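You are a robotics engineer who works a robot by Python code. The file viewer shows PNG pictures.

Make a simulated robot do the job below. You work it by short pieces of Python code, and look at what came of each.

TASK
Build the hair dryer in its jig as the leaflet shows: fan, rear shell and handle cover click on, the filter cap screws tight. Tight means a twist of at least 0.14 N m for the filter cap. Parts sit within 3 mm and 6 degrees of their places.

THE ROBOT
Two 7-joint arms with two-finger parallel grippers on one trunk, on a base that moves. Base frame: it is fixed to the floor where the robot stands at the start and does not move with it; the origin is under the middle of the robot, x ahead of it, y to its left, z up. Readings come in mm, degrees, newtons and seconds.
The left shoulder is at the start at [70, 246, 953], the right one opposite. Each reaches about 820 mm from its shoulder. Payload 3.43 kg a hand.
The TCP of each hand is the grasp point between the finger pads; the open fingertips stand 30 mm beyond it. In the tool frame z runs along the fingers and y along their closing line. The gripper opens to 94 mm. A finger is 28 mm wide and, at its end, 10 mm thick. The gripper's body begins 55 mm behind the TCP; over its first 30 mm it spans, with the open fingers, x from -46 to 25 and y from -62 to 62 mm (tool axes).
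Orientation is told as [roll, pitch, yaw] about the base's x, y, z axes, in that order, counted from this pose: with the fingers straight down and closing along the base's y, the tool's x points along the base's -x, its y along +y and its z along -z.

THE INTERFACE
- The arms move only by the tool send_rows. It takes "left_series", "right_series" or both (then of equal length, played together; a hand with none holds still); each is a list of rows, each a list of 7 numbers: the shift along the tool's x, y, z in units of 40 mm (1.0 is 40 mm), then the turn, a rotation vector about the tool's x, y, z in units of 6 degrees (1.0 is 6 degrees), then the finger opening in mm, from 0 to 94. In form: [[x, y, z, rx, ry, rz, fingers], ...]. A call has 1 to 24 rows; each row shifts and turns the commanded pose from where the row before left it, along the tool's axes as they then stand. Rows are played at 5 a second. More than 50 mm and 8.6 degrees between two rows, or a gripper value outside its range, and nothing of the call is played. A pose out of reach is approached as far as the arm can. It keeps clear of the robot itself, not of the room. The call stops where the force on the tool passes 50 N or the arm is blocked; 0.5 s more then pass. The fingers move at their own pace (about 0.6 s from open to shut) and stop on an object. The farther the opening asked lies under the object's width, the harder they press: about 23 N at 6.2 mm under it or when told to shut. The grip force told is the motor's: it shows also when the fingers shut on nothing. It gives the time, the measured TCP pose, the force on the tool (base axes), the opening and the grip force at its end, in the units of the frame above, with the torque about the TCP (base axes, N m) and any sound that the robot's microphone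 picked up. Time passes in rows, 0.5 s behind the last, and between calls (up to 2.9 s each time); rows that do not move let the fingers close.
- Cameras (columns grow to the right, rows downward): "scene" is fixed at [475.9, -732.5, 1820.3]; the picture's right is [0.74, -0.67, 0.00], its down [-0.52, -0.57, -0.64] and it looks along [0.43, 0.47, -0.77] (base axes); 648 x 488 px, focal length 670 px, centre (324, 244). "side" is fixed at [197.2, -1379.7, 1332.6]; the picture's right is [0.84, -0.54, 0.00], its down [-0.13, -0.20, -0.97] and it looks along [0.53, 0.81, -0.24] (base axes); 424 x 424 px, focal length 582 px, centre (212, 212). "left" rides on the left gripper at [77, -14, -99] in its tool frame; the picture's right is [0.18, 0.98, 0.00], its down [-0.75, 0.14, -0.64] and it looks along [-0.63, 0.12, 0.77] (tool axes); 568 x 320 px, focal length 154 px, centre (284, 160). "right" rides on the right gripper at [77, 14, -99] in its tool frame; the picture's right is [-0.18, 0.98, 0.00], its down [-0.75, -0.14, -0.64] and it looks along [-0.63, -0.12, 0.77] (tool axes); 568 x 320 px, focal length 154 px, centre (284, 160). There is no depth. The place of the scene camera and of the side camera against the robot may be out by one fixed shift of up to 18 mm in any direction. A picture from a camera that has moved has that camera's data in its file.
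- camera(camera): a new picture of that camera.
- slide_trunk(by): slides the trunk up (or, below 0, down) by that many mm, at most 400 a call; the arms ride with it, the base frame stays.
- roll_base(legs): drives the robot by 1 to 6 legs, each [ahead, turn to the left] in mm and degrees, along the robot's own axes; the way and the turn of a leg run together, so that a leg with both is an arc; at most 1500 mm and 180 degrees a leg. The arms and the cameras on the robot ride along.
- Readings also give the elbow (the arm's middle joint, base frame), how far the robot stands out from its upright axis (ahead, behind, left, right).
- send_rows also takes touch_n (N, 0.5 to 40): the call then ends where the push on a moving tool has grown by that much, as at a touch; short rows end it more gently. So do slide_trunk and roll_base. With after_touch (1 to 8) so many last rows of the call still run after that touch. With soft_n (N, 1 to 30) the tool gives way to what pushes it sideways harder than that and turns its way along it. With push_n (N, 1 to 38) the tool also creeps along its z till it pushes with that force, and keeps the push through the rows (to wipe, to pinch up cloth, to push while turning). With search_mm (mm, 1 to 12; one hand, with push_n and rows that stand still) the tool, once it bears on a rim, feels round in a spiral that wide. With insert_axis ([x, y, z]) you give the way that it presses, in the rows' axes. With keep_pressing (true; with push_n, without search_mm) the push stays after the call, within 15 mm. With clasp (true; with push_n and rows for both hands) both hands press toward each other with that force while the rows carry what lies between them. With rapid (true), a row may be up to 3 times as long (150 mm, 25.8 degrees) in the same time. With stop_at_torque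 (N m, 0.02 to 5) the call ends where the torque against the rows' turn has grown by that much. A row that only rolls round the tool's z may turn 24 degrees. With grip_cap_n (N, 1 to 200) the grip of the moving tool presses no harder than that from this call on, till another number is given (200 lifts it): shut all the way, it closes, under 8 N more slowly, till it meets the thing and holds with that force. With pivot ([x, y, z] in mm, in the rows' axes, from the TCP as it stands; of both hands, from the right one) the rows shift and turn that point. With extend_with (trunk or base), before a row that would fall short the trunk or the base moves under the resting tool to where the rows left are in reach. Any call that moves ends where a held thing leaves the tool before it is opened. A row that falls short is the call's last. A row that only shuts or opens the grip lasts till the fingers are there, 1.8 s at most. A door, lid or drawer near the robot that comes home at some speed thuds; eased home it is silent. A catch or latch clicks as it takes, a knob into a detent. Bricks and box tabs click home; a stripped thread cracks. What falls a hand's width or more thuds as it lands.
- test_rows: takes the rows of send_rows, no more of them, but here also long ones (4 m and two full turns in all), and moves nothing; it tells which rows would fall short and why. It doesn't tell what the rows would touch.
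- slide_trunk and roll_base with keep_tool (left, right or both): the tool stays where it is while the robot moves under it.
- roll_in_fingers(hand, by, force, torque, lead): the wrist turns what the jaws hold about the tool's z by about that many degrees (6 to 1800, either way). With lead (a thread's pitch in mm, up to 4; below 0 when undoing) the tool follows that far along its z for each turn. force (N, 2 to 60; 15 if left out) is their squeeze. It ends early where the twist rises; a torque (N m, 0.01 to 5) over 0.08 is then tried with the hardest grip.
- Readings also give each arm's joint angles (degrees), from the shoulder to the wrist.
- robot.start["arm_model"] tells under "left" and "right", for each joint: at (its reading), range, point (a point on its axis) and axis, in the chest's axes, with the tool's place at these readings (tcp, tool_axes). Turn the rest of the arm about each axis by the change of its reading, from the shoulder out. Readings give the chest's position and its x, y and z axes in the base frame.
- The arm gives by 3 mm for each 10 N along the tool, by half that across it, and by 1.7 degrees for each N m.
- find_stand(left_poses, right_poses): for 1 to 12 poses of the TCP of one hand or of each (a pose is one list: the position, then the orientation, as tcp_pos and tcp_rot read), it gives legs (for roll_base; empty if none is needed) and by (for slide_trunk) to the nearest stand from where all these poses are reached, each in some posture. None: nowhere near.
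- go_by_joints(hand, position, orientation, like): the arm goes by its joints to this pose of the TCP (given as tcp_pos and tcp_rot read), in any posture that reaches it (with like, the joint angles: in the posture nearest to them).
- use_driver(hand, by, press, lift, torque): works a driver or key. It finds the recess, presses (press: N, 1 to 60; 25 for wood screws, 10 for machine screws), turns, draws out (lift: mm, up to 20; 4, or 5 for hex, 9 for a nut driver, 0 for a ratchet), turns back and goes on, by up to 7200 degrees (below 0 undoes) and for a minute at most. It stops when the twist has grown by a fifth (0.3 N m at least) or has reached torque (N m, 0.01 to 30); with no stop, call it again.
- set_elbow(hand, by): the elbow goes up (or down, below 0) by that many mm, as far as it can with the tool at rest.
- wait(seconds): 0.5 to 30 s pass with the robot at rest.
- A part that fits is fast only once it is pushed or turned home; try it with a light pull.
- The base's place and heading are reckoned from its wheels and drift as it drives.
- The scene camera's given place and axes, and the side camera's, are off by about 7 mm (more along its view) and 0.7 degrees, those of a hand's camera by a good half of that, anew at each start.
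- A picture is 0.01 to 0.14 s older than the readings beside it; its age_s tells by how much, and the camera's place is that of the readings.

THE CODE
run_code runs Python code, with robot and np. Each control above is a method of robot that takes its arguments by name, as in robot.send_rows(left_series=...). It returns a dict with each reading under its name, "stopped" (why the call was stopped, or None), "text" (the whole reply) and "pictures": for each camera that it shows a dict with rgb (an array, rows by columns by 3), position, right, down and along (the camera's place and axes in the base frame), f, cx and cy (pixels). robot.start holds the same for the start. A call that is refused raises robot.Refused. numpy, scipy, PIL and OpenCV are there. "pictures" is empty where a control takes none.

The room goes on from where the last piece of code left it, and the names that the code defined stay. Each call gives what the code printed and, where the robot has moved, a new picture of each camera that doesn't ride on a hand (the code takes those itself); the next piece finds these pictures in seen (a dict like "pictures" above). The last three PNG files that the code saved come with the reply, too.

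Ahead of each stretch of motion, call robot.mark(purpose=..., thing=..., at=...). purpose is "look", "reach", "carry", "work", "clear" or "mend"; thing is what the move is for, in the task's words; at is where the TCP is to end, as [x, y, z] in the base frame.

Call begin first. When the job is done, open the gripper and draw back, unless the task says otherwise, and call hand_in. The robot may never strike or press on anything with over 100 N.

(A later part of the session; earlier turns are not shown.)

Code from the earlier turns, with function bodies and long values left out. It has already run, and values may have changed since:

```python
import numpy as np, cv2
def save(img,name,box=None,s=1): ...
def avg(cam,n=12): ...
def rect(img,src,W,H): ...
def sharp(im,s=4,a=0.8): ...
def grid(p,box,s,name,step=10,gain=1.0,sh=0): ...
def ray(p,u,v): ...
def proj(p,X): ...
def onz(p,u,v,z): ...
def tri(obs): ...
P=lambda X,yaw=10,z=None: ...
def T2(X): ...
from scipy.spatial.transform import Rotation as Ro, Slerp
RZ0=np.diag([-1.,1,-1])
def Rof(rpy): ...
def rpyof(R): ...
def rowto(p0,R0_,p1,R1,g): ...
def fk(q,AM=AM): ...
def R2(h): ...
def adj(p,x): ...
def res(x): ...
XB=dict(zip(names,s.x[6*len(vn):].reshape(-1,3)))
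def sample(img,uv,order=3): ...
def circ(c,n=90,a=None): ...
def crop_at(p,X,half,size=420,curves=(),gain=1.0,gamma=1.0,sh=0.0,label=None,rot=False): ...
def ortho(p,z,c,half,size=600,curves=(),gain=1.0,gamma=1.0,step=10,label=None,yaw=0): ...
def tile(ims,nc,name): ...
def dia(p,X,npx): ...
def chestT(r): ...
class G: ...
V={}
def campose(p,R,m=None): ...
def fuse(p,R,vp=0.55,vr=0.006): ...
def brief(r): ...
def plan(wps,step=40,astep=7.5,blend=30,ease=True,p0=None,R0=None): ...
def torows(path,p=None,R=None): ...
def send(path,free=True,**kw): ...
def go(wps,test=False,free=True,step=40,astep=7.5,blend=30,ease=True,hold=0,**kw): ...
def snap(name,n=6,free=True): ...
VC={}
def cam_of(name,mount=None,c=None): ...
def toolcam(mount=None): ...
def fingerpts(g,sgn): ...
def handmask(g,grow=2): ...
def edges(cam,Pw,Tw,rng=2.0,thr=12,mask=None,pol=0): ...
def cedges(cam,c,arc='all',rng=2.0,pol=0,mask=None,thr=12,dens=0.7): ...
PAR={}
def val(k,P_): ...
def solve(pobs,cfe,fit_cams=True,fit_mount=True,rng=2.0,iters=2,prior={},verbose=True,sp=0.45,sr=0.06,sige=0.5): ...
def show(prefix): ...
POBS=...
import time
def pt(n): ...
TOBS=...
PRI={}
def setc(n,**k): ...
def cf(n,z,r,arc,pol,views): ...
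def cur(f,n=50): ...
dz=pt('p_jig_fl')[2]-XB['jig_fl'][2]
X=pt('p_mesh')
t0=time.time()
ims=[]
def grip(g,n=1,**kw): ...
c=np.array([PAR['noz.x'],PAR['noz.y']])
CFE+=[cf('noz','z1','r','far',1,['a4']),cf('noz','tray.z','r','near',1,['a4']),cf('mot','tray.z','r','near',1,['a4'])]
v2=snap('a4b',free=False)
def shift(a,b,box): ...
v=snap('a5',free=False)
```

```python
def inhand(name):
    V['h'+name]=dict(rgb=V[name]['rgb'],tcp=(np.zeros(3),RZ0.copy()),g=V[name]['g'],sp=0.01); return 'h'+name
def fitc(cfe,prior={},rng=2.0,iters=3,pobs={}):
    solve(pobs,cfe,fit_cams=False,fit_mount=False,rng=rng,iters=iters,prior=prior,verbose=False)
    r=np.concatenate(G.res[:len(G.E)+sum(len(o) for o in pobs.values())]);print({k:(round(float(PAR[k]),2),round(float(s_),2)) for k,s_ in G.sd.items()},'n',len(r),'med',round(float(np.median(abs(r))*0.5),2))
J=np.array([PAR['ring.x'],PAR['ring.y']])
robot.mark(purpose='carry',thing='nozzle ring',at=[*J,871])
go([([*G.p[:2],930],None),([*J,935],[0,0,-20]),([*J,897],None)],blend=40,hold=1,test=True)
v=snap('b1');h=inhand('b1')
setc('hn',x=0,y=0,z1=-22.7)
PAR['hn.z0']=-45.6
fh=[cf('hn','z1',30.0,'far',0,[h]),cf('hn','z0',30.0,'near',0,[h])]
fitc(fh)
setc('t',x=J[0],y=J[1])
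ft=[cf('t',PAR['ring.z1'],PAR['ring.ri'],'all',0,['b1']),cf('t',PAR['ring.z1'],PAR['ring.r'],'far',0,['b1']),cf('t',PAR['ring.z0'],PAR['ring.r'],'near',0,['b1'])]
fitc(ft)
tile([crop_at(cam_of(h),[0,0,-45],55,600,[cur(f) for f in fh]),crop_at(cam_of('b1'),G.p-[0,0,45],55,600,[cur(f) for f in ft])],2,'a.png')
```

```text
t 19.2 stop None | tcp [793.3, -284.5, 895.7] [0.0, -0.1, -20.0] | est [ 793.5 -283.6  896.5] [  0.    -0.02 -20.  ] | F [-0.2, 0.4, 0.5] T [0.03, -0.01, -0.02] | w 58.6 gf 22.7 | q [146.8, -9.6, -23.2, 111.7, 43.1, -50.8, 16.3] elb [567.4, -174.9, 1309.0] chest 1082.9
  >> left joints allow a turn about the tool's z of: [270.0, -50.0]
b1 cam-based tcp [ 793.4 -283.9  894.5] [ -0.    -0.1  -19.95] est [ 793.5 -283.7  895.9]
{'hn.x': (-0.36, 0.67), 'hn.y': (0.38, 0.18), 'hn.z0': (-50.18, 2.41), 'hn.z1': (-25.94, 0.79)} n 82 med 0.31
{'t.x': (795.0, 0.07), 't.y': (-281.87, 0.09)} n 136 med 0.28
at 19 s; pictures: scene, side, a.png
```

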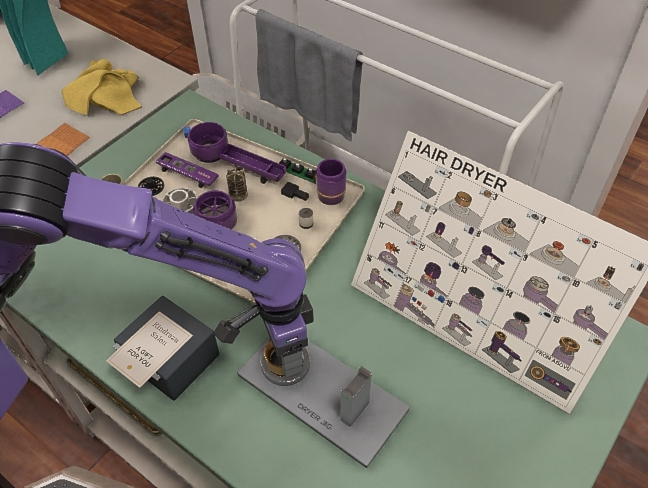

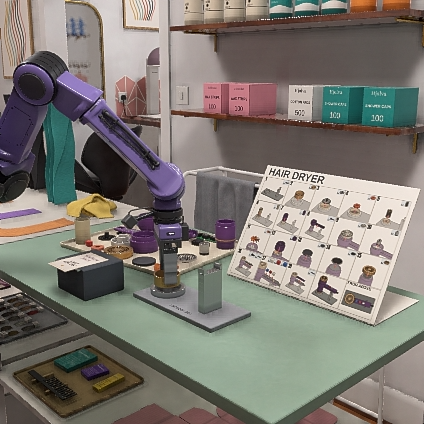

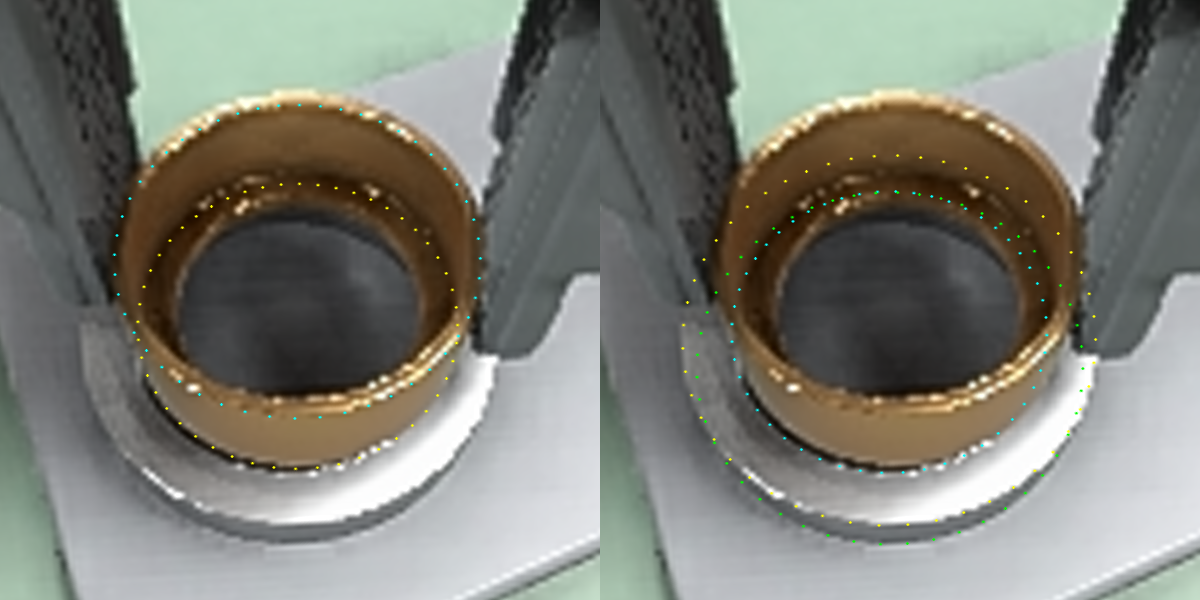

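```python
h5=inhand('a5')
for hh in(h5,h):
    setc('hn',x=0,y=0)
    fh=[cf('hn',-22.6,30.0,'far',1,[hh]),cf('hn',-45.4,30.0,'near',1 if hh==h5 else 0,[hh])];fitc(fh,rng=1.5)
setc('t',x=795,y=-282,z1=840,z0=826,r=39.8)
ft=[cf('t','z1','r','near',-1,['b1']),cf('t','z0','r','near',1,['b1']),cf('t','z1','r','far',0,['b1'])]
fitc(ft,prior={'t.z1':(839.8,1),'t.z0':(825.8,1),'t.r':(39.8,0.3)})
CFE+=[cf('ring','z1','r','near',-1,['b1','a2']),cf('ring','z0','r','near',1,['b1','a2'])]
POBS['p_jig_fr']
solve(POBS,CFE,iters=2,prior=PRI,sp=0.6);show('ring');print(VC)
tile([crop_at(cam_of(h),[0,0,-45],55,600,[cur(f) for f in fh]),crop_at(cam_of('b1'),G.p-[0,0,45],55,600,[cur(f) for f in CFE if f[0]=='ring.x'][-2:])],2,'a.png')
grid(V['b1'],(0,0,568,220),2.3,'b.png',step=20)
```

```text
{'hn.x': (-1.31, 0.08), 'hn.y': (0.13, 0.14)} n 71 med 0.17
{'hn.x': (-1.74, 0.1), 'hn.y': (-0.19, 0.14)} n 69 med 0.48
{'t.r': (39.89, 0.18), 't.x': (795.11, 0.31), 't.y': (-281.87, 0.11), 't.z0': (826.12, 0.72), 't.z1': (839.7, 0.64)} n 115 med 0.2
mount [ 1.21  3.49 -2.55 -0.16  0.46 -0.18] sd [0.44 0.29 0.48 0.07 0.09 0.09]
median |res| px 0.10792046278851528 n 2216
ring {'x': 794.03, 'y': -282.53, 'z1': 841.23, 'z0': 827.45, 'r': 39.83, 'ri': 30.4}
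{'a0': array([ 0.12,  0.52,  0.17,  0.04, -0.01,  0.01]), 'a1': array([ 0.3 ,  0.5 , -0.01,  0.01,  0.01, -0.08]), 'a2': array([-0.54, -0.04, -0.02, -0.04, -0.  ,  0.07]), 'a3': array([-0.33,  0.2 ,  0.21,  0.  ,  0.  ,  0.  ]), 'tool': array([-0.  ,  0.  , -0.  , -0.01, -0.  ,  0.01]), 'a4': array([ 0.94, -0.49,  0.16,  0.  , -0.01,  0.  ]), 'b1': array([-0.52, -0.64, -0.49, -0.01, -0.  ,  0.  ])}
at 19 s; pictures: a.png, b.png
```

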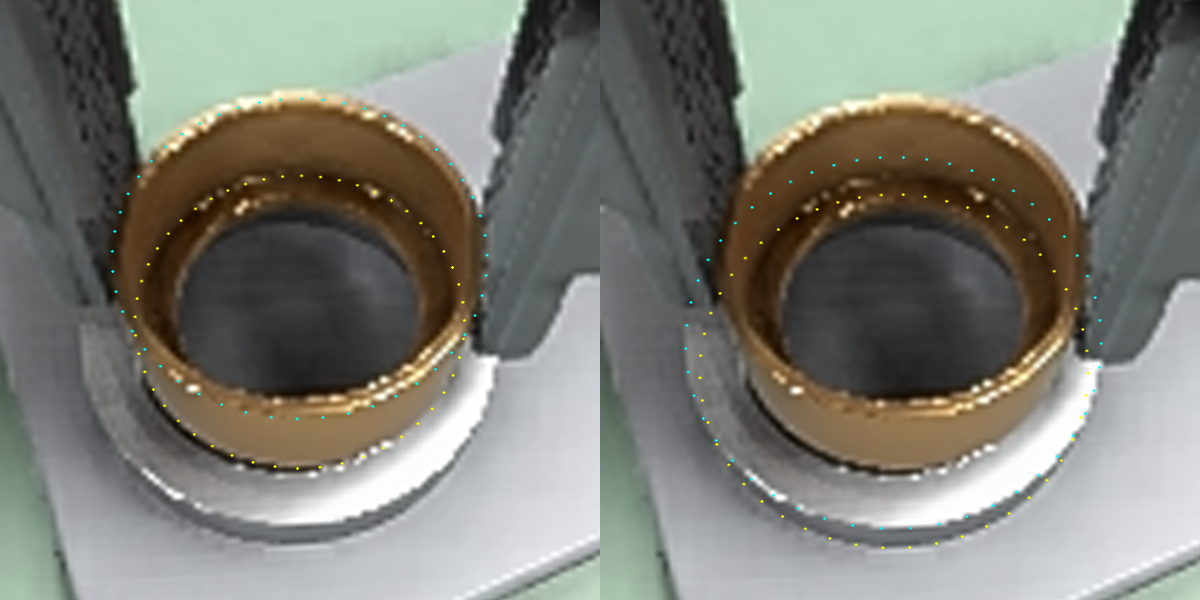

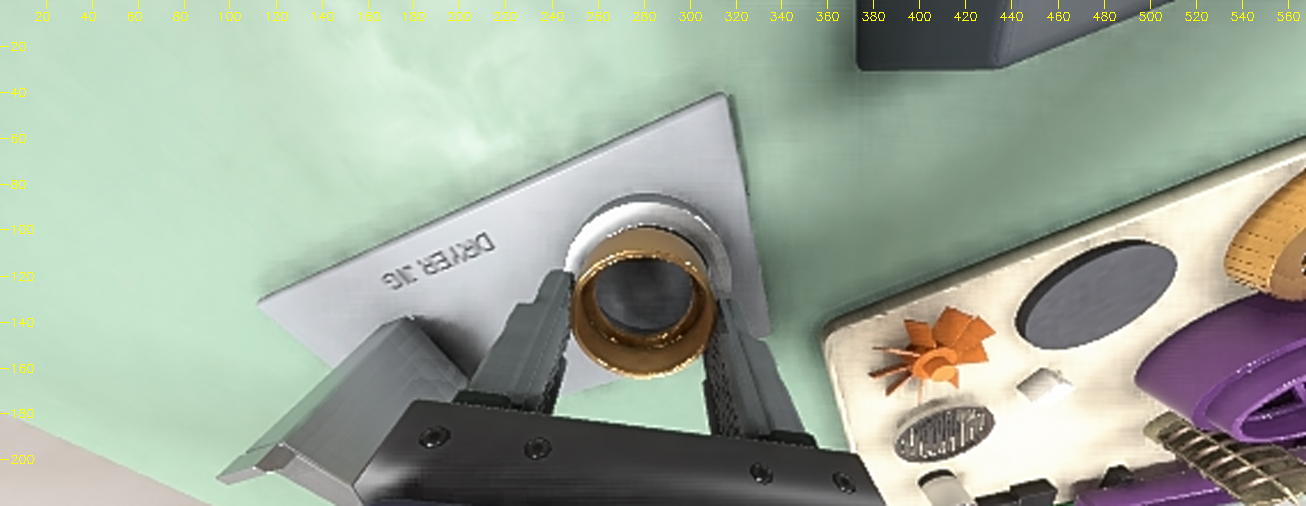

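```python
tg=G.p[:2]+[2.6,1.3]
r=go([([*tg,890],None),([*tg,868],None)],step=5,blend=2,ease=False,touch_n=4)
v=snap('b2',free=False)
tile([crop_at(cam_of('b2'),G.p-[0,0,35],55,600)],1,'a.png')
```

```text
t 20.5 stop stopped in row 4 (left hand): the force on the tool changed by as much as was asked; the commanded pose now lies on the row's line, as far along as the tool got | tcp [796.3, -283.9, 885.6] [0.0, -0.1, -20.0] | est [ 796.3 -283.9  885.6] [ -0.   -0.1 -20. ] | F [0.4, 1.2, -2.0] T [-0.03, 0.01, -0.01] | w 58.6 gf 23.2 | q [145.5, -8.6, -23.2, 111.4, 42.8, -49.3, 15.4] elb [575.2, -174.9, 1304.5] chest 1082.9
  >> left joints allow a turn about the tool's z of: [270.0, -60.0]
  >> stopped in row 4 (left hand): the force on the tool changed by as much as was asked; the commanded pose now lies on the row's line, as far along as the tool got
b2 cam-based tcp [ 796.2 -282.4  885.3] [ -0.08  -0.14 -19.88] est [ 796.3 -283.9  885.6]
at 21 s; pictures: scene, side, a.png
```

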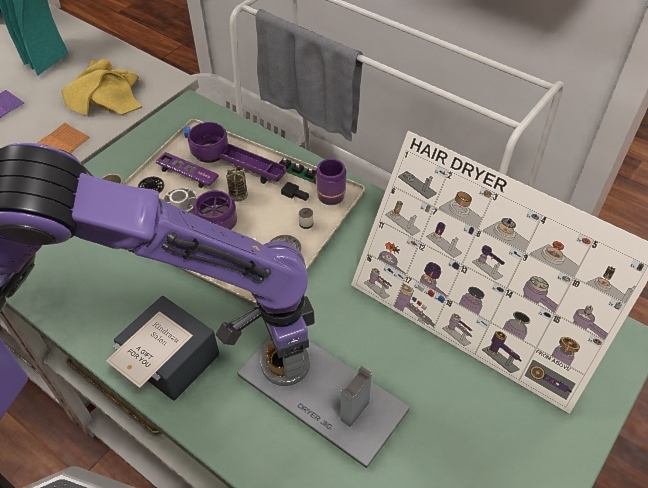

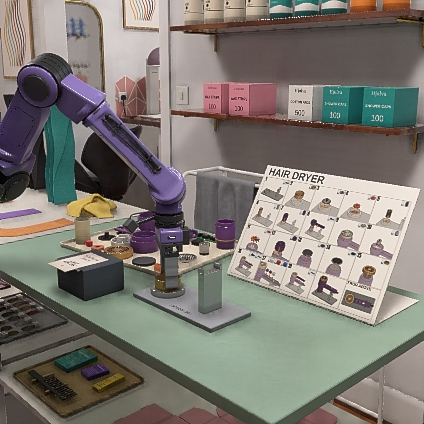

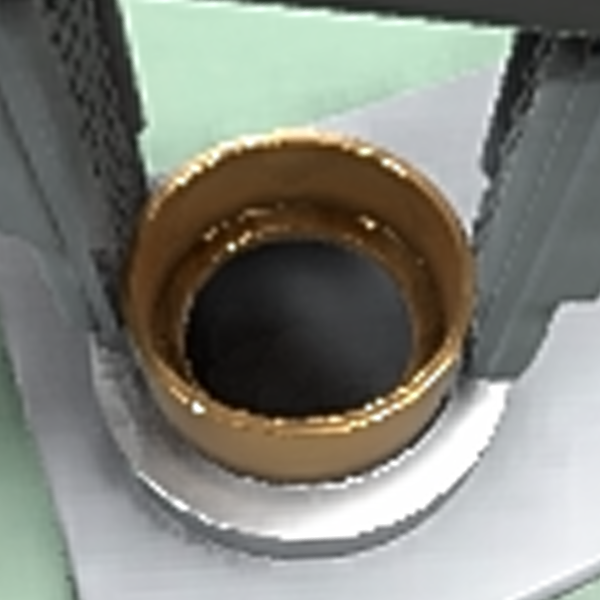

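```python
def tocam(cam,t,rv,piv):
    """camera expressed in the frame of a body that was turned by rv (deg) about piv and shifted by t"""
    Rm=Ro.from_rotvec(np.radians(rv)).as_matrix(); q=dict(cam)
    q['position']=Rm.T@(cam['position']-t-piv)+piv
    for k in('right','down','along'): q[k]=Rm.T@cam[k]
    return q
def fitrigid(cam,cs,sig,x0=None,piv=np.zeros(3),rng=2.0,iters=4,mask='auto',thr=12,lines=()):
    """cs: list of ((x,y,z,r),arc,pol); lines: (A,B,out,pol). returns 6-vector and world curves"""
    x=np.zeros(6) if x0 is None else np.array(x0,float); xp=x.copy(); piv=np.asarray(piv,float);sig=np.maximum(np.array(sig,float),1e-3)
    if isinstance(mask,str): mask=handmask(cam['g'],1) if 'g' in cam else None
    for it in range(iters):
        c=tocam(cam,x[:3],x[3:],piv);Pw=[];Ee=[];Nn=[];rg=rng if it<iters-2 else min(rng,1.1)
        for cc,arc,pol in cs:
            a,e,n=cedges(c,cc,arc,rg,pol,mask,thr);Pw.append(circ(cc,a=a));Ee.append(e);Nn.append(n)
        for A,B,out,pol in lines:
            A,B=np.array(A,float),np.array(B,float);m=int(np.clip(np.linalg.norm(proj(c,A)-proj(c,B))*0.7,3,80));Q=A+(B-A)*((np.arange(m)+0.5)/m)[:,None]
            i,e,n=edges(c,Q,(np.tile(np.array(out,float),(m,1)),np.tile((B-A)/np.linalg.norm(B-A),(m,1))),rg,thr,mask,pol);Pw.append(Q[i]);Ee.append(e);Nn.append(n)
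        cnt=[len(p) for p in Pw];Pw,Ee,Nn=np.vstack(Pw),np.vstack(Ee),np.vstack(Nn)
        f=lambda x:np.r_[((proj(tocam(cam,x[:3],x[3:],piv),Pw)-Ee)*Nn).sum(1)/0.5,(x-xp)/sig]
        for k in range(5):
            r_=f(x);Jx=np.stack([(f(x+1e-4*np.eye(6)[i])-r_)/1e-4 for i in range(6)],1);w=np.ones(len(r_));w[:-6]=1/(1+(r_[:-6]/(3 if it==0 else 1))**2)
            Hs=Jx.T@(Jx*w[:,None]);x=x-np.linalg.solve(Hs,Jx.T@(w*r_))
    r_=f(x)[:-6]*0.5;o=np.r_[0,np.cumsum(cnt)]
    print('pose',x,'sd',np.sqrt(np.diag(np.linalg.inv(Hs))),'n',cnt,'med',[round(float(np.median(r_[o[i]:o[i+1]])),2) if cnt[i] else None for i in range(len(cnt))],'mad',round(float(np.median(abs(r_))),2))
    Rm=Ro.from_rotvec(np.radians(x[3:])).as_matrix();W=lambda Q:(np.asarray(Q)-piv)@Rm.T+piv+x[:3]
    return x,[W(circ(cc,50)) for cc,_,_ in cs]+[W(np.linspace(A,B,14)) for A,B,_,_ in lines]
h=inhand('b2')
nz=[((0,0,-22.6,30),'far',0),((0,0,-45.4,30),'near',0),((0,0,-41,22.5),'far',1)]
x,cv1=fitrigid(cam_of(h5),nz[:2],[3,1,0.3,.1,.1,0],piv=[0,0,-26])
x,cv2_=fitrigid(cam_of(h),nz[:2],[3,0.5,1,.3,8,0],x0=[-1.4,0,0,0,3,0],piv=[0,0,-26],rng=2.5)
rg_=[((*J,840.2,39.8),'near',-1),((*J,826.2,39.8),'near',1)]
x2,cv3=fitrigid(cam_of('b2'),rg_,[3,3,0.5,0,0,0]);print(J+x2[:2],G.p)
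tile([crop_at(cam_of(h5),[0,0,-35],45,600,cv1),crop_at(cam_of(inhand('b1')),[0,0,-35],45,600,cv1),crop_at(cam_of(h),[0,0,-35],45,600,cv1),crop_at(cam_of(h),[0,0,-35],45,600,cv2_)],2,'a.png')
tile([crop_at(cam_of('b2'),G.p-[0,0,45],50,700,cv3)],1,'b.png')
```

```text
pose [-1.69  0.09  0.72  0.   -0.01 -0.  ] sd [0.12 0.11 0.19 0.1  0.1  0.  ] n [46, 40] med [-0.17, -0.1] mad 0.13
pose [-0.83 -0.77 -0.73 -0.11  3.45  0.  ] sd [0.19 0.13 0.41 0.29 1.14 0.  ] n [41, 45] med [-0.05, -0.01] mad 0.26
pose [ 1.09 -0.8   0.3  -0.   -0.   -0.  ] sd [0.12 0.11 0.47 0.   0.   0.  ] n [42, 39] med [-0.16, 0.02] mad 0.17
[ 794.69 -283.76] [ 796.3 -283.9  885.6]
at 21 s; pictures: a.png, b.png
```

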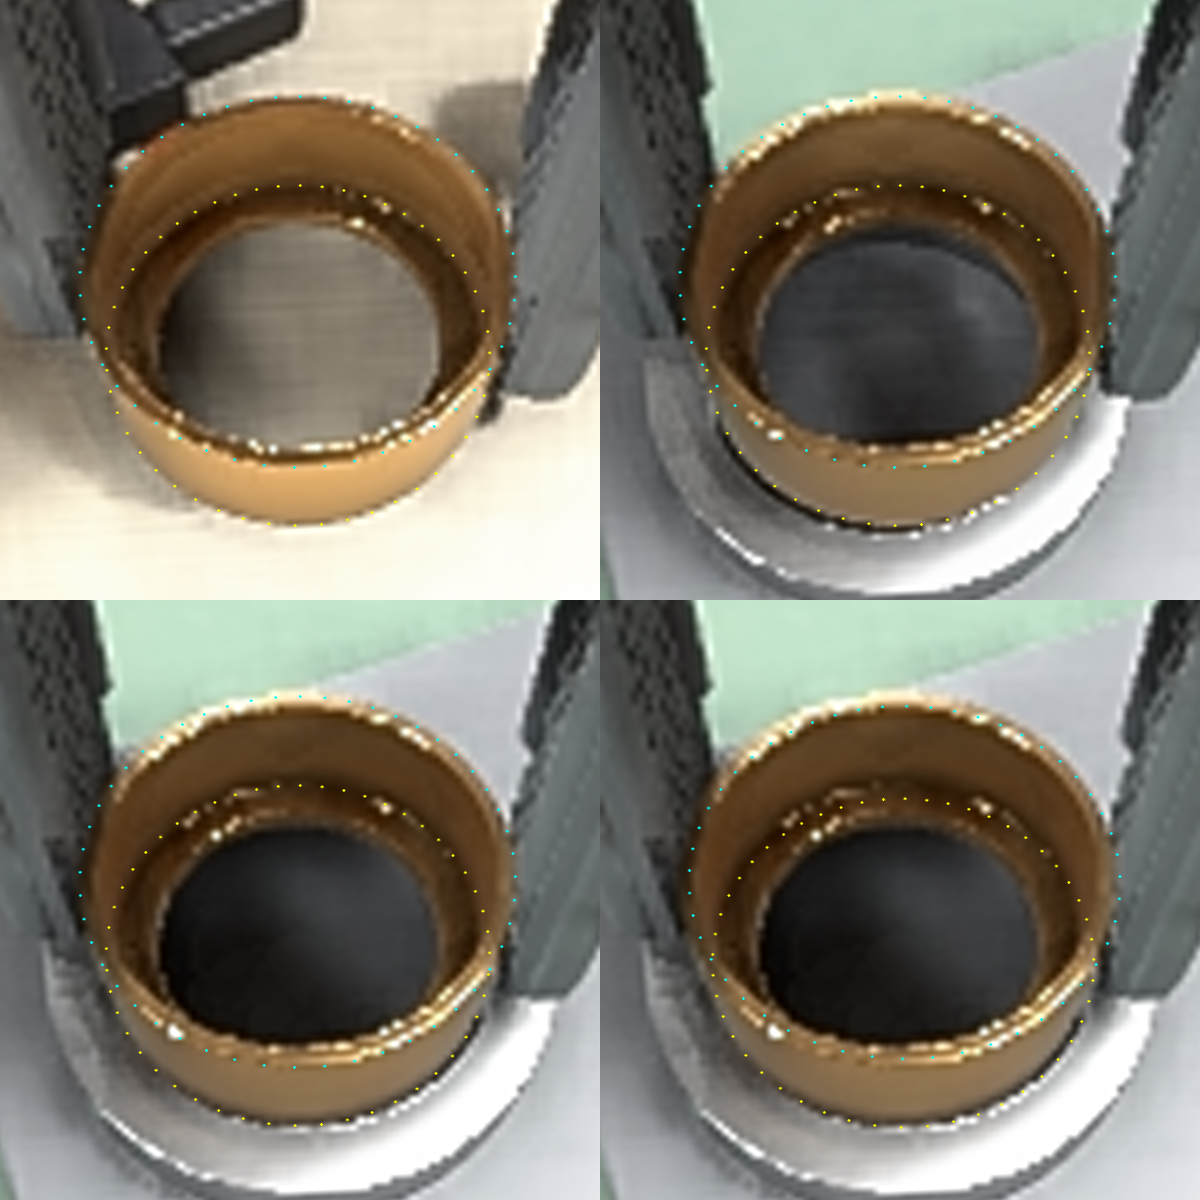

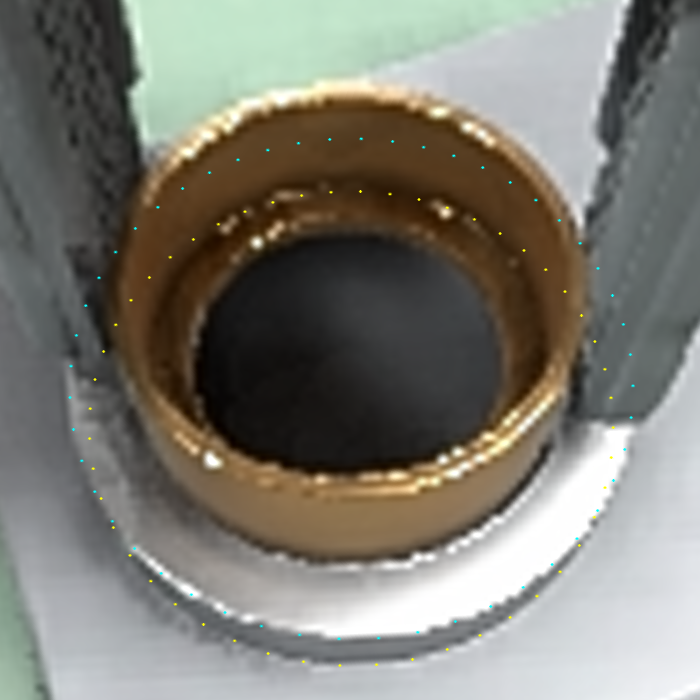

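```python
def hand2w(d): return (G.R@RZ0@np.r_[d[0],d[1],0])[:2]
tg=G.p[:2]+hand2w([0,-0.55])
path=[(np.r_[tg,G.p[2]+0.2],G.R.copy(),0)]+[(np.r_[tg,z],G.R.copy(),0) for z in np.r_[G.p[2]-1,G.p[2]-2.5,np.arange(G.p[2]-5,867,-3.5)]]
r=send(path,touch_n=6)
v=snap('b3',free=False)
tile([crop_at(cam_of('b3'),G.p-[0,0,35],55,600)],1,'a.png')
```

```text
t 22.6 stop stopped in row 7 (left hand): the force on the tool changed by as much as was asked; the commanded pose now lies on the row's line, as far along as the tool got | tcp [797.8, -283.4, 876.3] [-0.1, -0.2, -19.9] | est [ 797.8 -283.4  876.3] [ -0.1  -0.2 -19.9] | F [-1.7, -1.7, 0.3] T [-0.06, 0.06, -0.03] | w 58.6 gf 23.3 | q [144.2, -7.8, -22.8, 111.2, 42.6, -47.7, 14.6] elb [582.0, -178.2, 1302.4] chest 1082.6
  >> left joints allow a turn about the tool's z of: [270.0, -70.0]
  >> stopped in row 7 (left hand): the force on the tool changed by as much as was asked; the commanded pose now lies on the row's line, as far along as the tool got
b3 cam-based tcp [ 795.8 -283.   875.9] [ -0.07  -0.1  -19.94] est [ 797.8 -283.4  876.3]
at 23 s; pictures: scene, side, a.png
```

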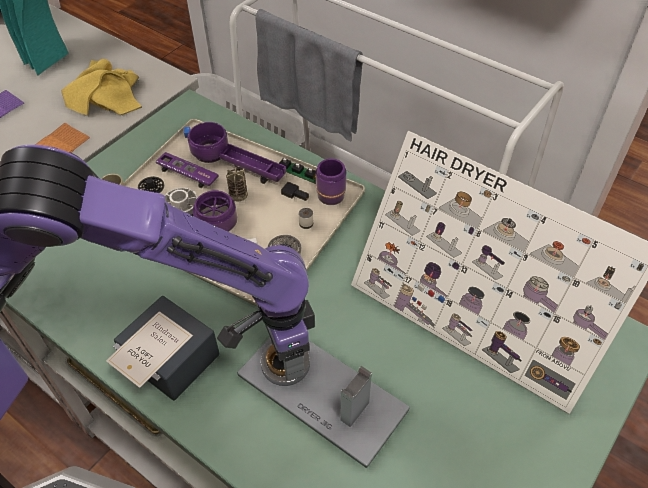

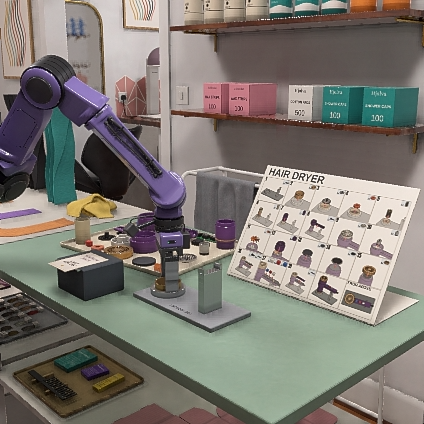

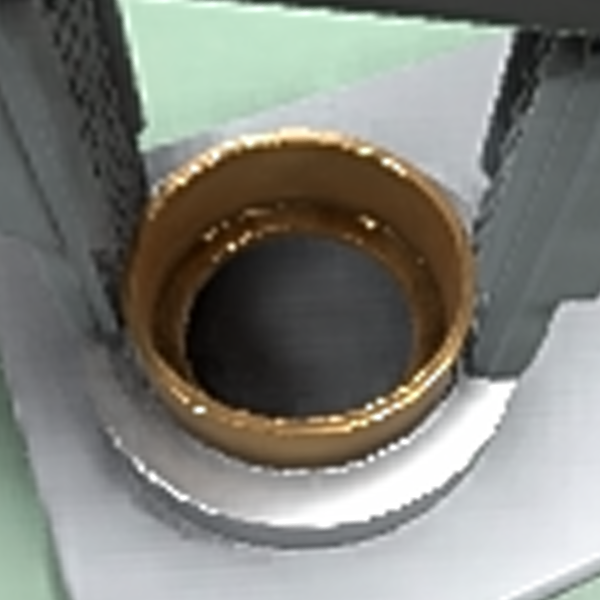

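```python
def press(n,rows=5,d=(0,0),g=None,**kw):
    p=G.p+np.r_[d[0],d[1],0]
    return send([(p,G.R.copy(),G.g if g is None else g)]*rows,push_n=n,**kw)
r=press(8,6,(-0.3,-0.3))
v=snap('b4',free=False)
tile([crop_at(cam_of('b4'),G.p-[0,0,35],55,600)],1,'a.png')
```

```text
t 23.9 stop None | tcp [797.8, -283.5, 876.2] [0.0, -0.3, -19.9] | est [ 797.8 -283.5  876.2] [  0.   -0.3 -19.9] | F [-0.2, -0.8, 7.4] T [0.06, 0.11, -0.03] | w 58.6 gf 23.8 | q [144.0, -7.9, -22.8, 111.0, 42.6, -47.8, 14.8] elb [582.0, -178.2, 1302.4] chest 1082.7
  >> left joints allow a turn about the tool's z of: [270.0, -70.0]
b4 cam-based tcp [ 795.8 -283.2  875.8] [  0.02  -0.11 -19.92] est [ 797.8 -283.5  876.2]
at 24 s; pictures: scene, side, a.png
```

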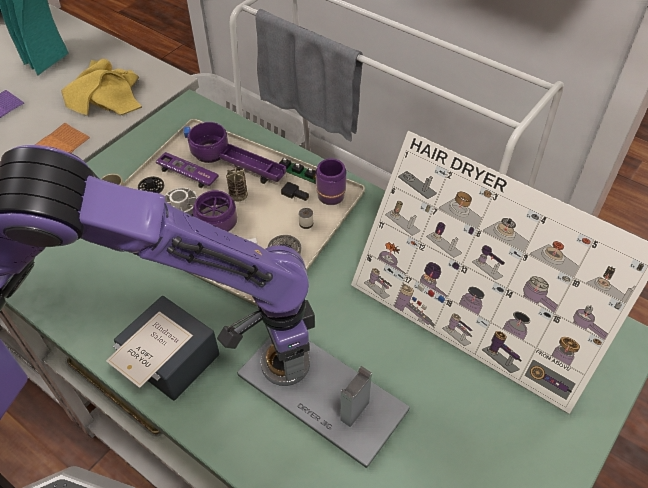

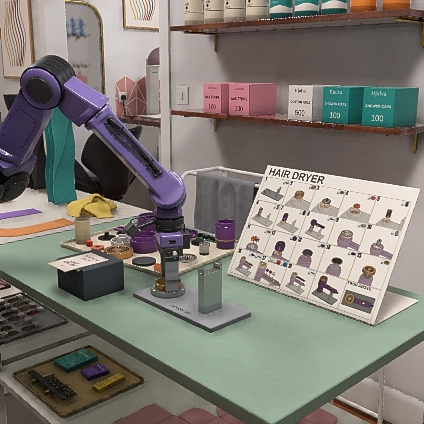

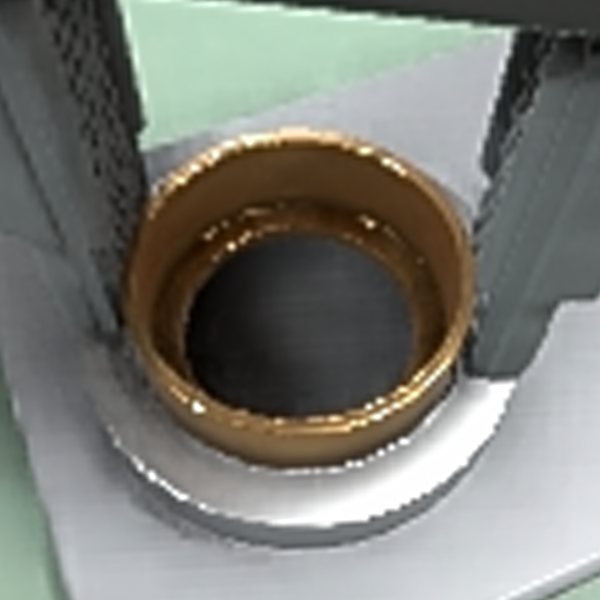

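```python
ims=[]
for v in('S','D','a2','a0','a1','L0'):
    c_=cam_of(v);ims.append(crop_at(c_,[*J,835],42,420,[circ((PAR['ring.x'],PAR['ring.y'],z,30.4),40) for z in(840.5,830.6,826)],label=v,gain=1.0 if v not in 'SD' else 1.4))
tile(ims,3,'a.png')
S1=avg('scene',6);D1=avg('side',6)
def fixcam(name,p): q=cam_of(name);q['rgb']=p['rgb'];return q
tile([crop_at(fixcam('D',D1),[*J,845],50,600,[circ((795,-283,z,30),40) for z in(853.6,)],gain=1.3),crop_at(fixcam('S',S1),[*J,845],50,600,[circ((795,-283,z,30),40) for z in(853.6,)],gain=1.3)],2,'b.png')
```

```text
at 24 s; pictures: a.png, b.png
```

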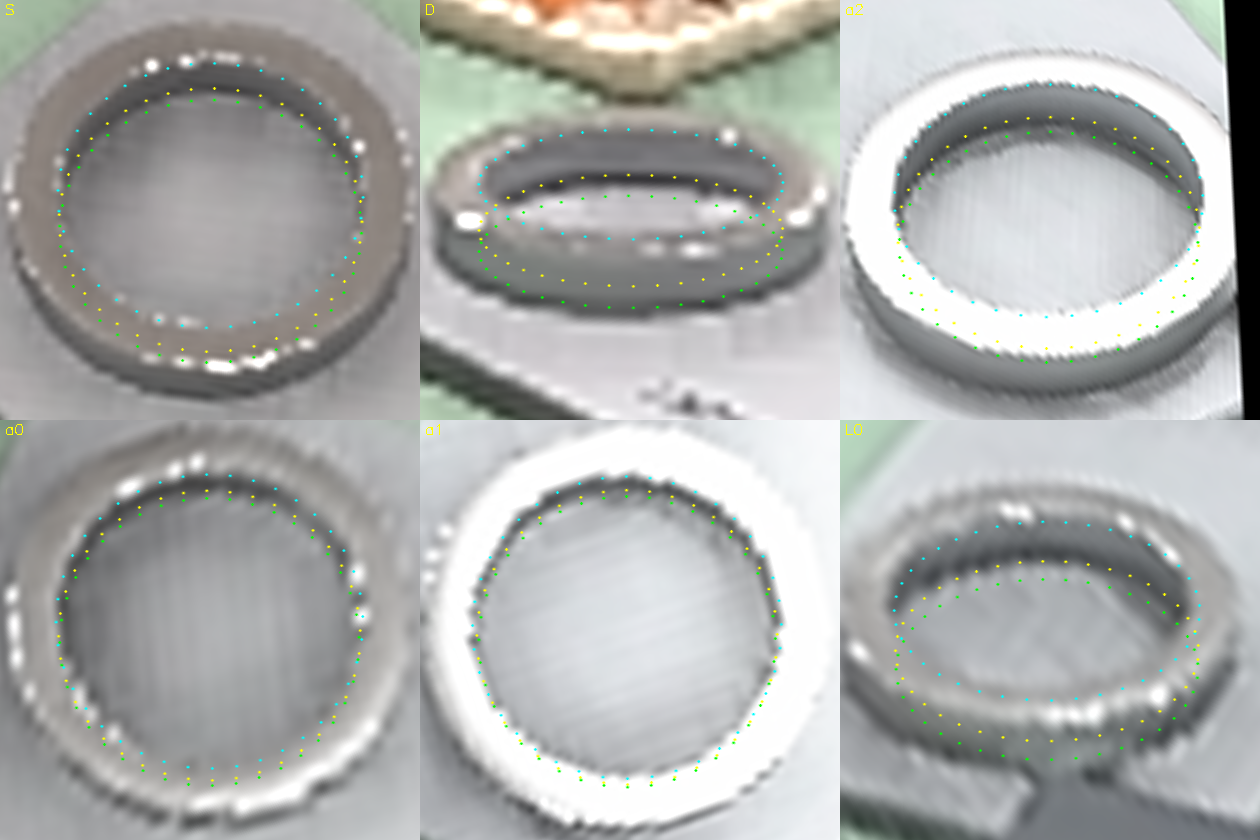

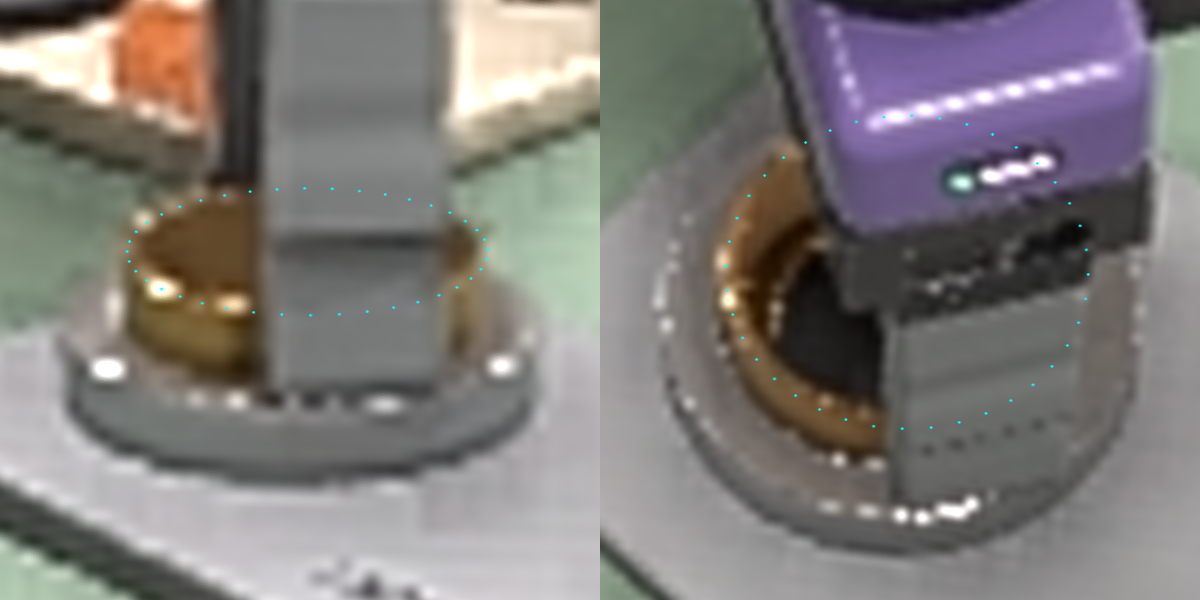

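```python
G.p=np.array([796.8,-283.3,876.0])
robot.mark(purpose='clear',thing='nozzle ring',at=[797,-283,876])
r=send([(G.p.copy(),G.R.copy(),70)],free=False)
v=snap('b5',free=False)
print(shift(V['b4'],v,(265,135,295,160)),shift(V['b4'],v,(265,88,300,100)))
tile([crop_at(cam_of('b4'),G.p-[0,0,35],50,600),crop_at(cam_of('b5'),G.p-[0,0,35],50,600)],2,'a.png')
```

```text
t 25.3 stop None | tcp [798.1, -283.9, 876.2] [0.0, -0.2, -19.9] | est [ 796.8 -283.3  876. ] [  0.   -0.3 -19.9] | F [-0.2, 0.0, 0.5] T [0.0, -0.01, -0.04] | w 69.6 gf 0.0 | q [144.1, -7.9, -22.8, 111.1, 42.5, -47.8, 14.9] elb [580.2, -177.0, 1300.1] chest 1082.7
  >> left joints allow a turn about the tool's z of: [270.0, -70.0]
b5 cam-based tcp [ 796.1 -283.5  876.5] [  0.03  -0.03 -19.9 ] est [ 796.8 -283.3  876. ]
[ 1.57 -2.17] [ 1.17 -0.69]
at 25 s; pictures: scene, side, a.png
```

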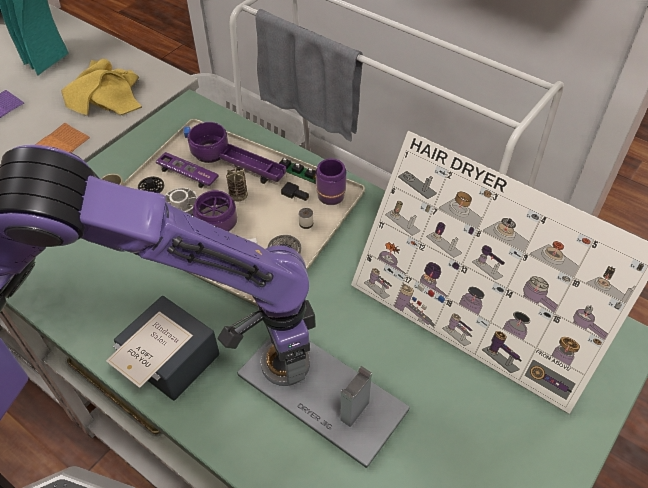

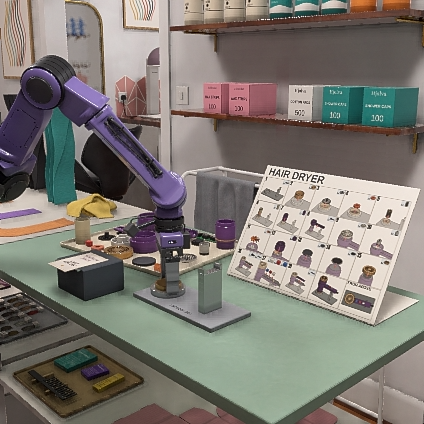

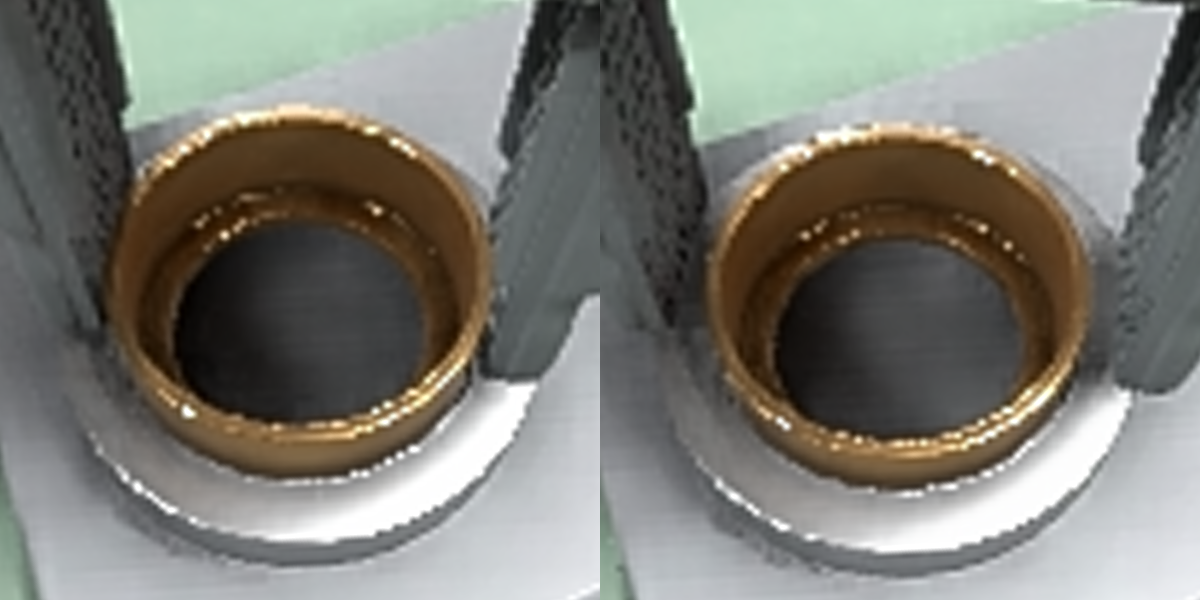

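```python
x2,_=fitrigid(cam_of('b5'),rg_,[3,3,0.3,0,0,0]);print(J+x2[:2])
x3,cv_=fitrigid(cam_of('b5'),[((*(J+x2[:2]),851,30),'far',0),((*(J+x2[:2]),851,27),'all',0)],[0.4,0.4,3,0,0,0],rng=1.2)
gr=pt('p_grille');print(gr,pt('p_washer'),pt('p_sleeve'))
robot.mark(purpose='reach',thing='outlet grille',at=[gr[0],gr[1],856])
go([([797,-283,940],None,70),([835,20,975],[0,0,0],40)],blend=50,hold=1,test=True)
v=snap('c1');grid(v,(0,0,568,200),2.4,'a.png',step=20)
go([([gr[0],gr[1],945],[0,0,15],30),([gr[0],gr[1],900],None,30)],blend=30,hold=1,test=True)
v=snap('c2');grid(v,(0,0,568,200),2.4,'b.png',step=20)
```

```text
pose [ 0.9   0.59  0.15 -0.   -0.    0.  ] sd [0.09 0.11 0.29 0.   0.   0.  ] n [42, 39] med [-0.11, 0.02] mad 0.15
[ 794.5  -282.37]
pose [-0.41  0.16  2.46 -0.   -0.    0.  ] sd [0.12 0.07 0.2  0.   0.   0.  ] n [41, 123] med [0.33, -0.1] mad 0.23
[853.8  223.06 838.43] [787.5  132.43 829.23] [775.62 216.38 893.94]
t 28.2 stop None | tcp [834.1, 21.9, 971.9] [0.1, -0.1, -0.2] | est [834.5  21.1 973.1] [ 0.05 -0.05 -0.11] | F [-0.2, -0.3, 0.2] T [0.02, 0.03, -0.01] | w 39.6 gf 0.1 | q [155.6, -4.0, -72.2, 127.3, 47.9, -61.9, -13.3] elb [580.9, -105.6, 1347.2] chest 1081.4
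  >> left joints allow a turn about the tool's z of: [170.0, -190.0]
c1 cam-based tcp [833.4  21.7 971.9] [ 0.04  0.1  -0.12] est [834.   21.4 972.7]
t 30.4 stop None | tcp [853.2, 222.6, 899.8] [0.1, 0.0, 14.8] | est [853.6 222.9 899.9] [ 0.03 -0.   14.94] | F [0.3, -0.5, -0.9] T [0.01, -0.02, 0.01] | w 29.5 gf 0.0 | q [154.5, 30.4, -93.9, 110.3, 53.1, -55.9, -31.2] elb [709.4, 1.5, 1295.6] chest 1083.8
  >> left joints allow a turn about the tool's z of: [150.0, -210.0]
c2 cam-based tcp [852.8 224.3 900. ] [ 0.1   0.1  14.98] est [853.4 223.3 899.9]
at 30 s; pictures: scene, side, a.png, b.png
```

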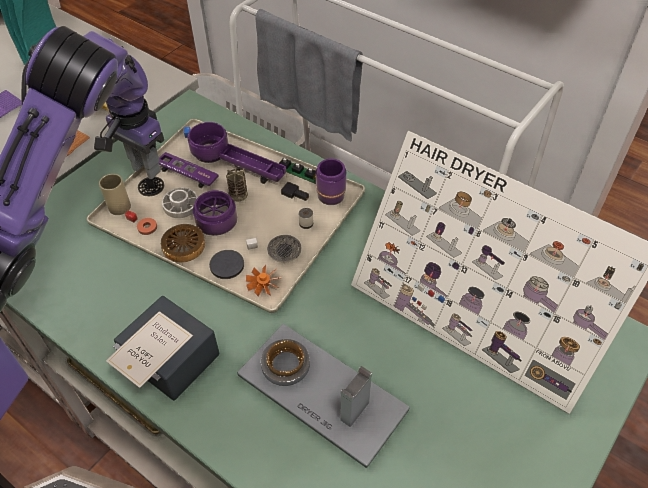

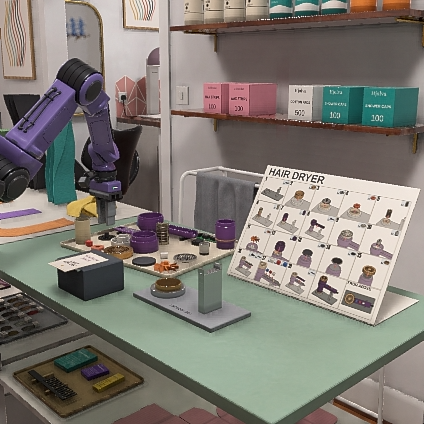

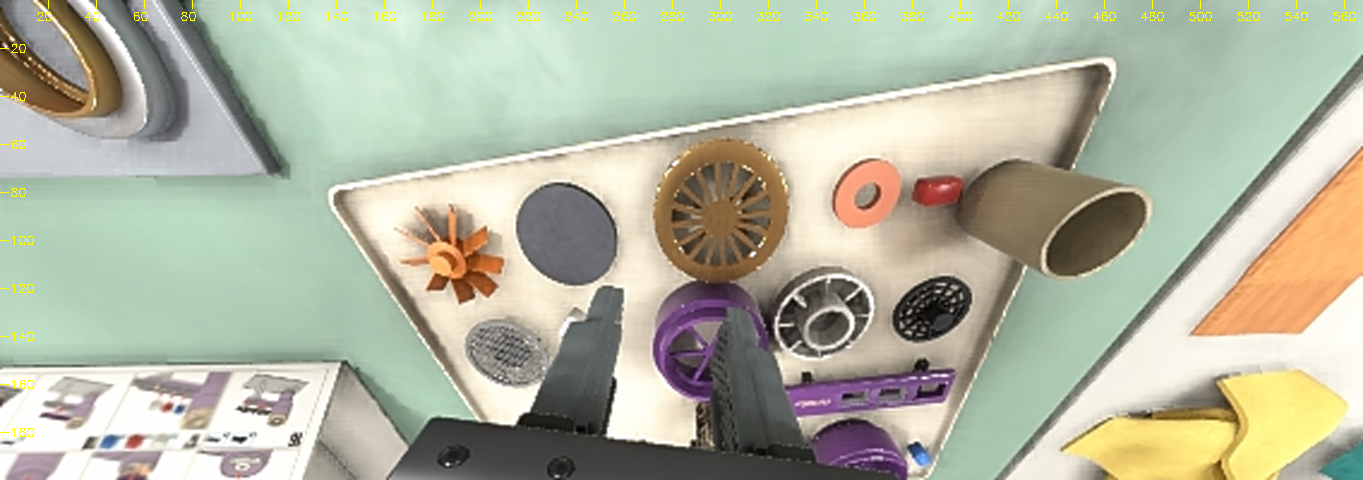

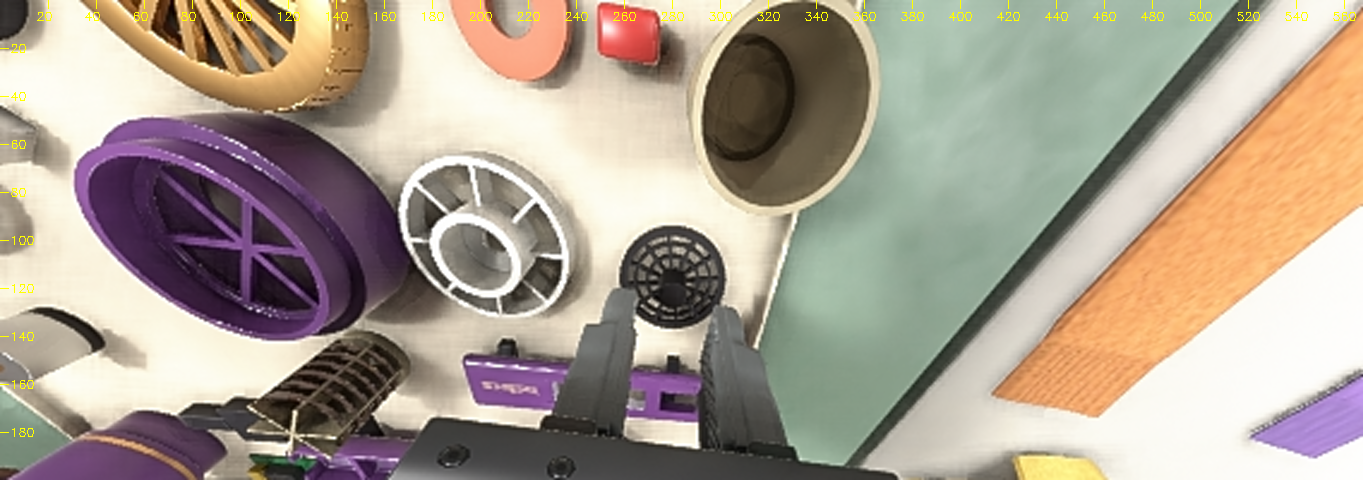

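```python
X=pt('p_grille');setc('gri',x=X[0],y=X[1],z1=823,r=26.5,zp=X[2],rp=6.5)
X=pt('p_washer');setc('was',x=X[0],y=X[1],z1=827.5,r=19,ri=7.3)
X=pt('p_sleeve');setc('sle',x=X[0],y=X[1],z1=X[2],r=22,ri=20)
X=pt('p_mount');setc('mou',x=X[0],y=X[1],z2=X[2],z1=834,r=35,rh=17.5,ri=14.3)
X=pt('p_cap');setc('cap',x=X[0],y=X[1],z1=X[2],r=41)
POBS['p_rear'].update(c2=(103,102));POBS['p_fan'].update(c1=(184.5,107.8));POBS['p_cap'].update(c1=(300,89.7));POBS['p_heater'].update(c2=(121.5,175.5))
solve(POBS,CFE,iters=1,prior=PRI,sp=0.6)
NEW=[cf('gri','z1','r','far',1,['S','L1','c1','c2']),cf('gri','tray.z','r','near',1,['S','D','L1','c1','c2']),
 cf('was','z1','r','far',1,['S','c1','c2','R1']),cf('was','tray.z','r','near',1,['S','c1','R1']),
 cf('sle','z1','ri','all',1,['S','c1','c2']),cf('sle','tray.z','r','near',1,['S','D','c1']),
 cf('mou','z2','ri','all',1,['S','c1','c2','L1']),cf('mou','z2','rh','all',-1,['S','c1','c2','L1']),
 cf('cap','z1','r','far',1,['S','c1','c2','L1']),cf('cap','tray.z','r','near',1,['S','c1','L1','D']),
 cf('foam','z1','r','far',1,['c1','b1']),cf('foam','tray.z','r','near',1,['c1','b1']),cf('rear','tray.z','r','near',1,['c1','c2']),cf('mot','tray.z','r','near',1,['c2'])]
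CFE+=NEW
solve(POBS,CFE,iters=3,prior=PRI,sp=0.6,rng=2.5)
for n in('gri','was','sle','mou','cap','ring','tray'): show(n)
print({k:v[:3] for k,v in VC.items()})
ims=[]
for n,vs_,hf in(('gri',['S','D','c1','c2'],32),('was',['S','D','c1','c2'],28),('sle',['S','D','c1','c2'],50),('mou',['S','D','c1','c2'],42)):
    for v in vs_: ims.append(crop_at(cam_of(v),[PAR[n+'.x'],PAR[n+'.y'],(PAR[n+'.z1']+822)/2],hf,330,[cur(f,30) for f in CFE if f[0]==n+'.x'],label=v,gamma=0.6 if n=='gri' else 1))
tile(ims,4,'a.png')
```

```text
mount [ 1.32  3.57 -2.68 -0.12  0.45 -0.18] sd [0.44 0.28 0.48 0.07 0.09 0.08]
median |res| px 0.11770021422020979 n 2276
mount [ 1.09  3.54 -2.63 -0.16  0.51 -0.16] sd [0.4  0.23 0.46 0.05 0.07 0.07]
median |res| px 0.10080795809787926 n 3794
gri {'x': 854.05, 'y': 223.68, 'z1': 824.22, 'r': 26.74, 'zp': 838.43, 'rp': 6.5}
was {'x': 788.51, 'y': 133.86, 'z1': 827.67, 'r': 18.99, 'ri': 7.3}
sle {'x': 776.41, 'y': 218.17, 'z1': 892.28, 'r': 22.12, 'ri': 19.72}
mou {'x': 870.89, 'y': 140.27, 'z2': 846.12, 'z1': 834.0, 'r': 35.0, 'rh': 18.13, 'ri': 14.29}
cap {'x': 815.25, 'y': 47.49, 'z1': 837.86, 'r': 40.28}
ring {'x': 794.02, 'y': -282.46, 'z1': 841.24, 'z0': 827.44, 'r': 39.81, 'ri': 30.4}
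tray {'z': 820.76}
{'a0': array([0.17, 0.42, 0.07]), 'a1': array([ 0.37,  0.42, -0.04]), 'a2': array([-0.47, -0.05,  0.02]), 'a3': array([-0.19,  0.16,  0.21]), 'tool': array([-0.,  0., -0.]), 'a4': array([ 0.98, -0.49,  0.24]), 'b1': array([-0.53, -0.57, -0.36]), 'c1': array([-0.54,  0.36, -0.06]), 'c2': array([ 0.2 , -0.19, -0.05])}
at 30 s; pictures: a.png
```

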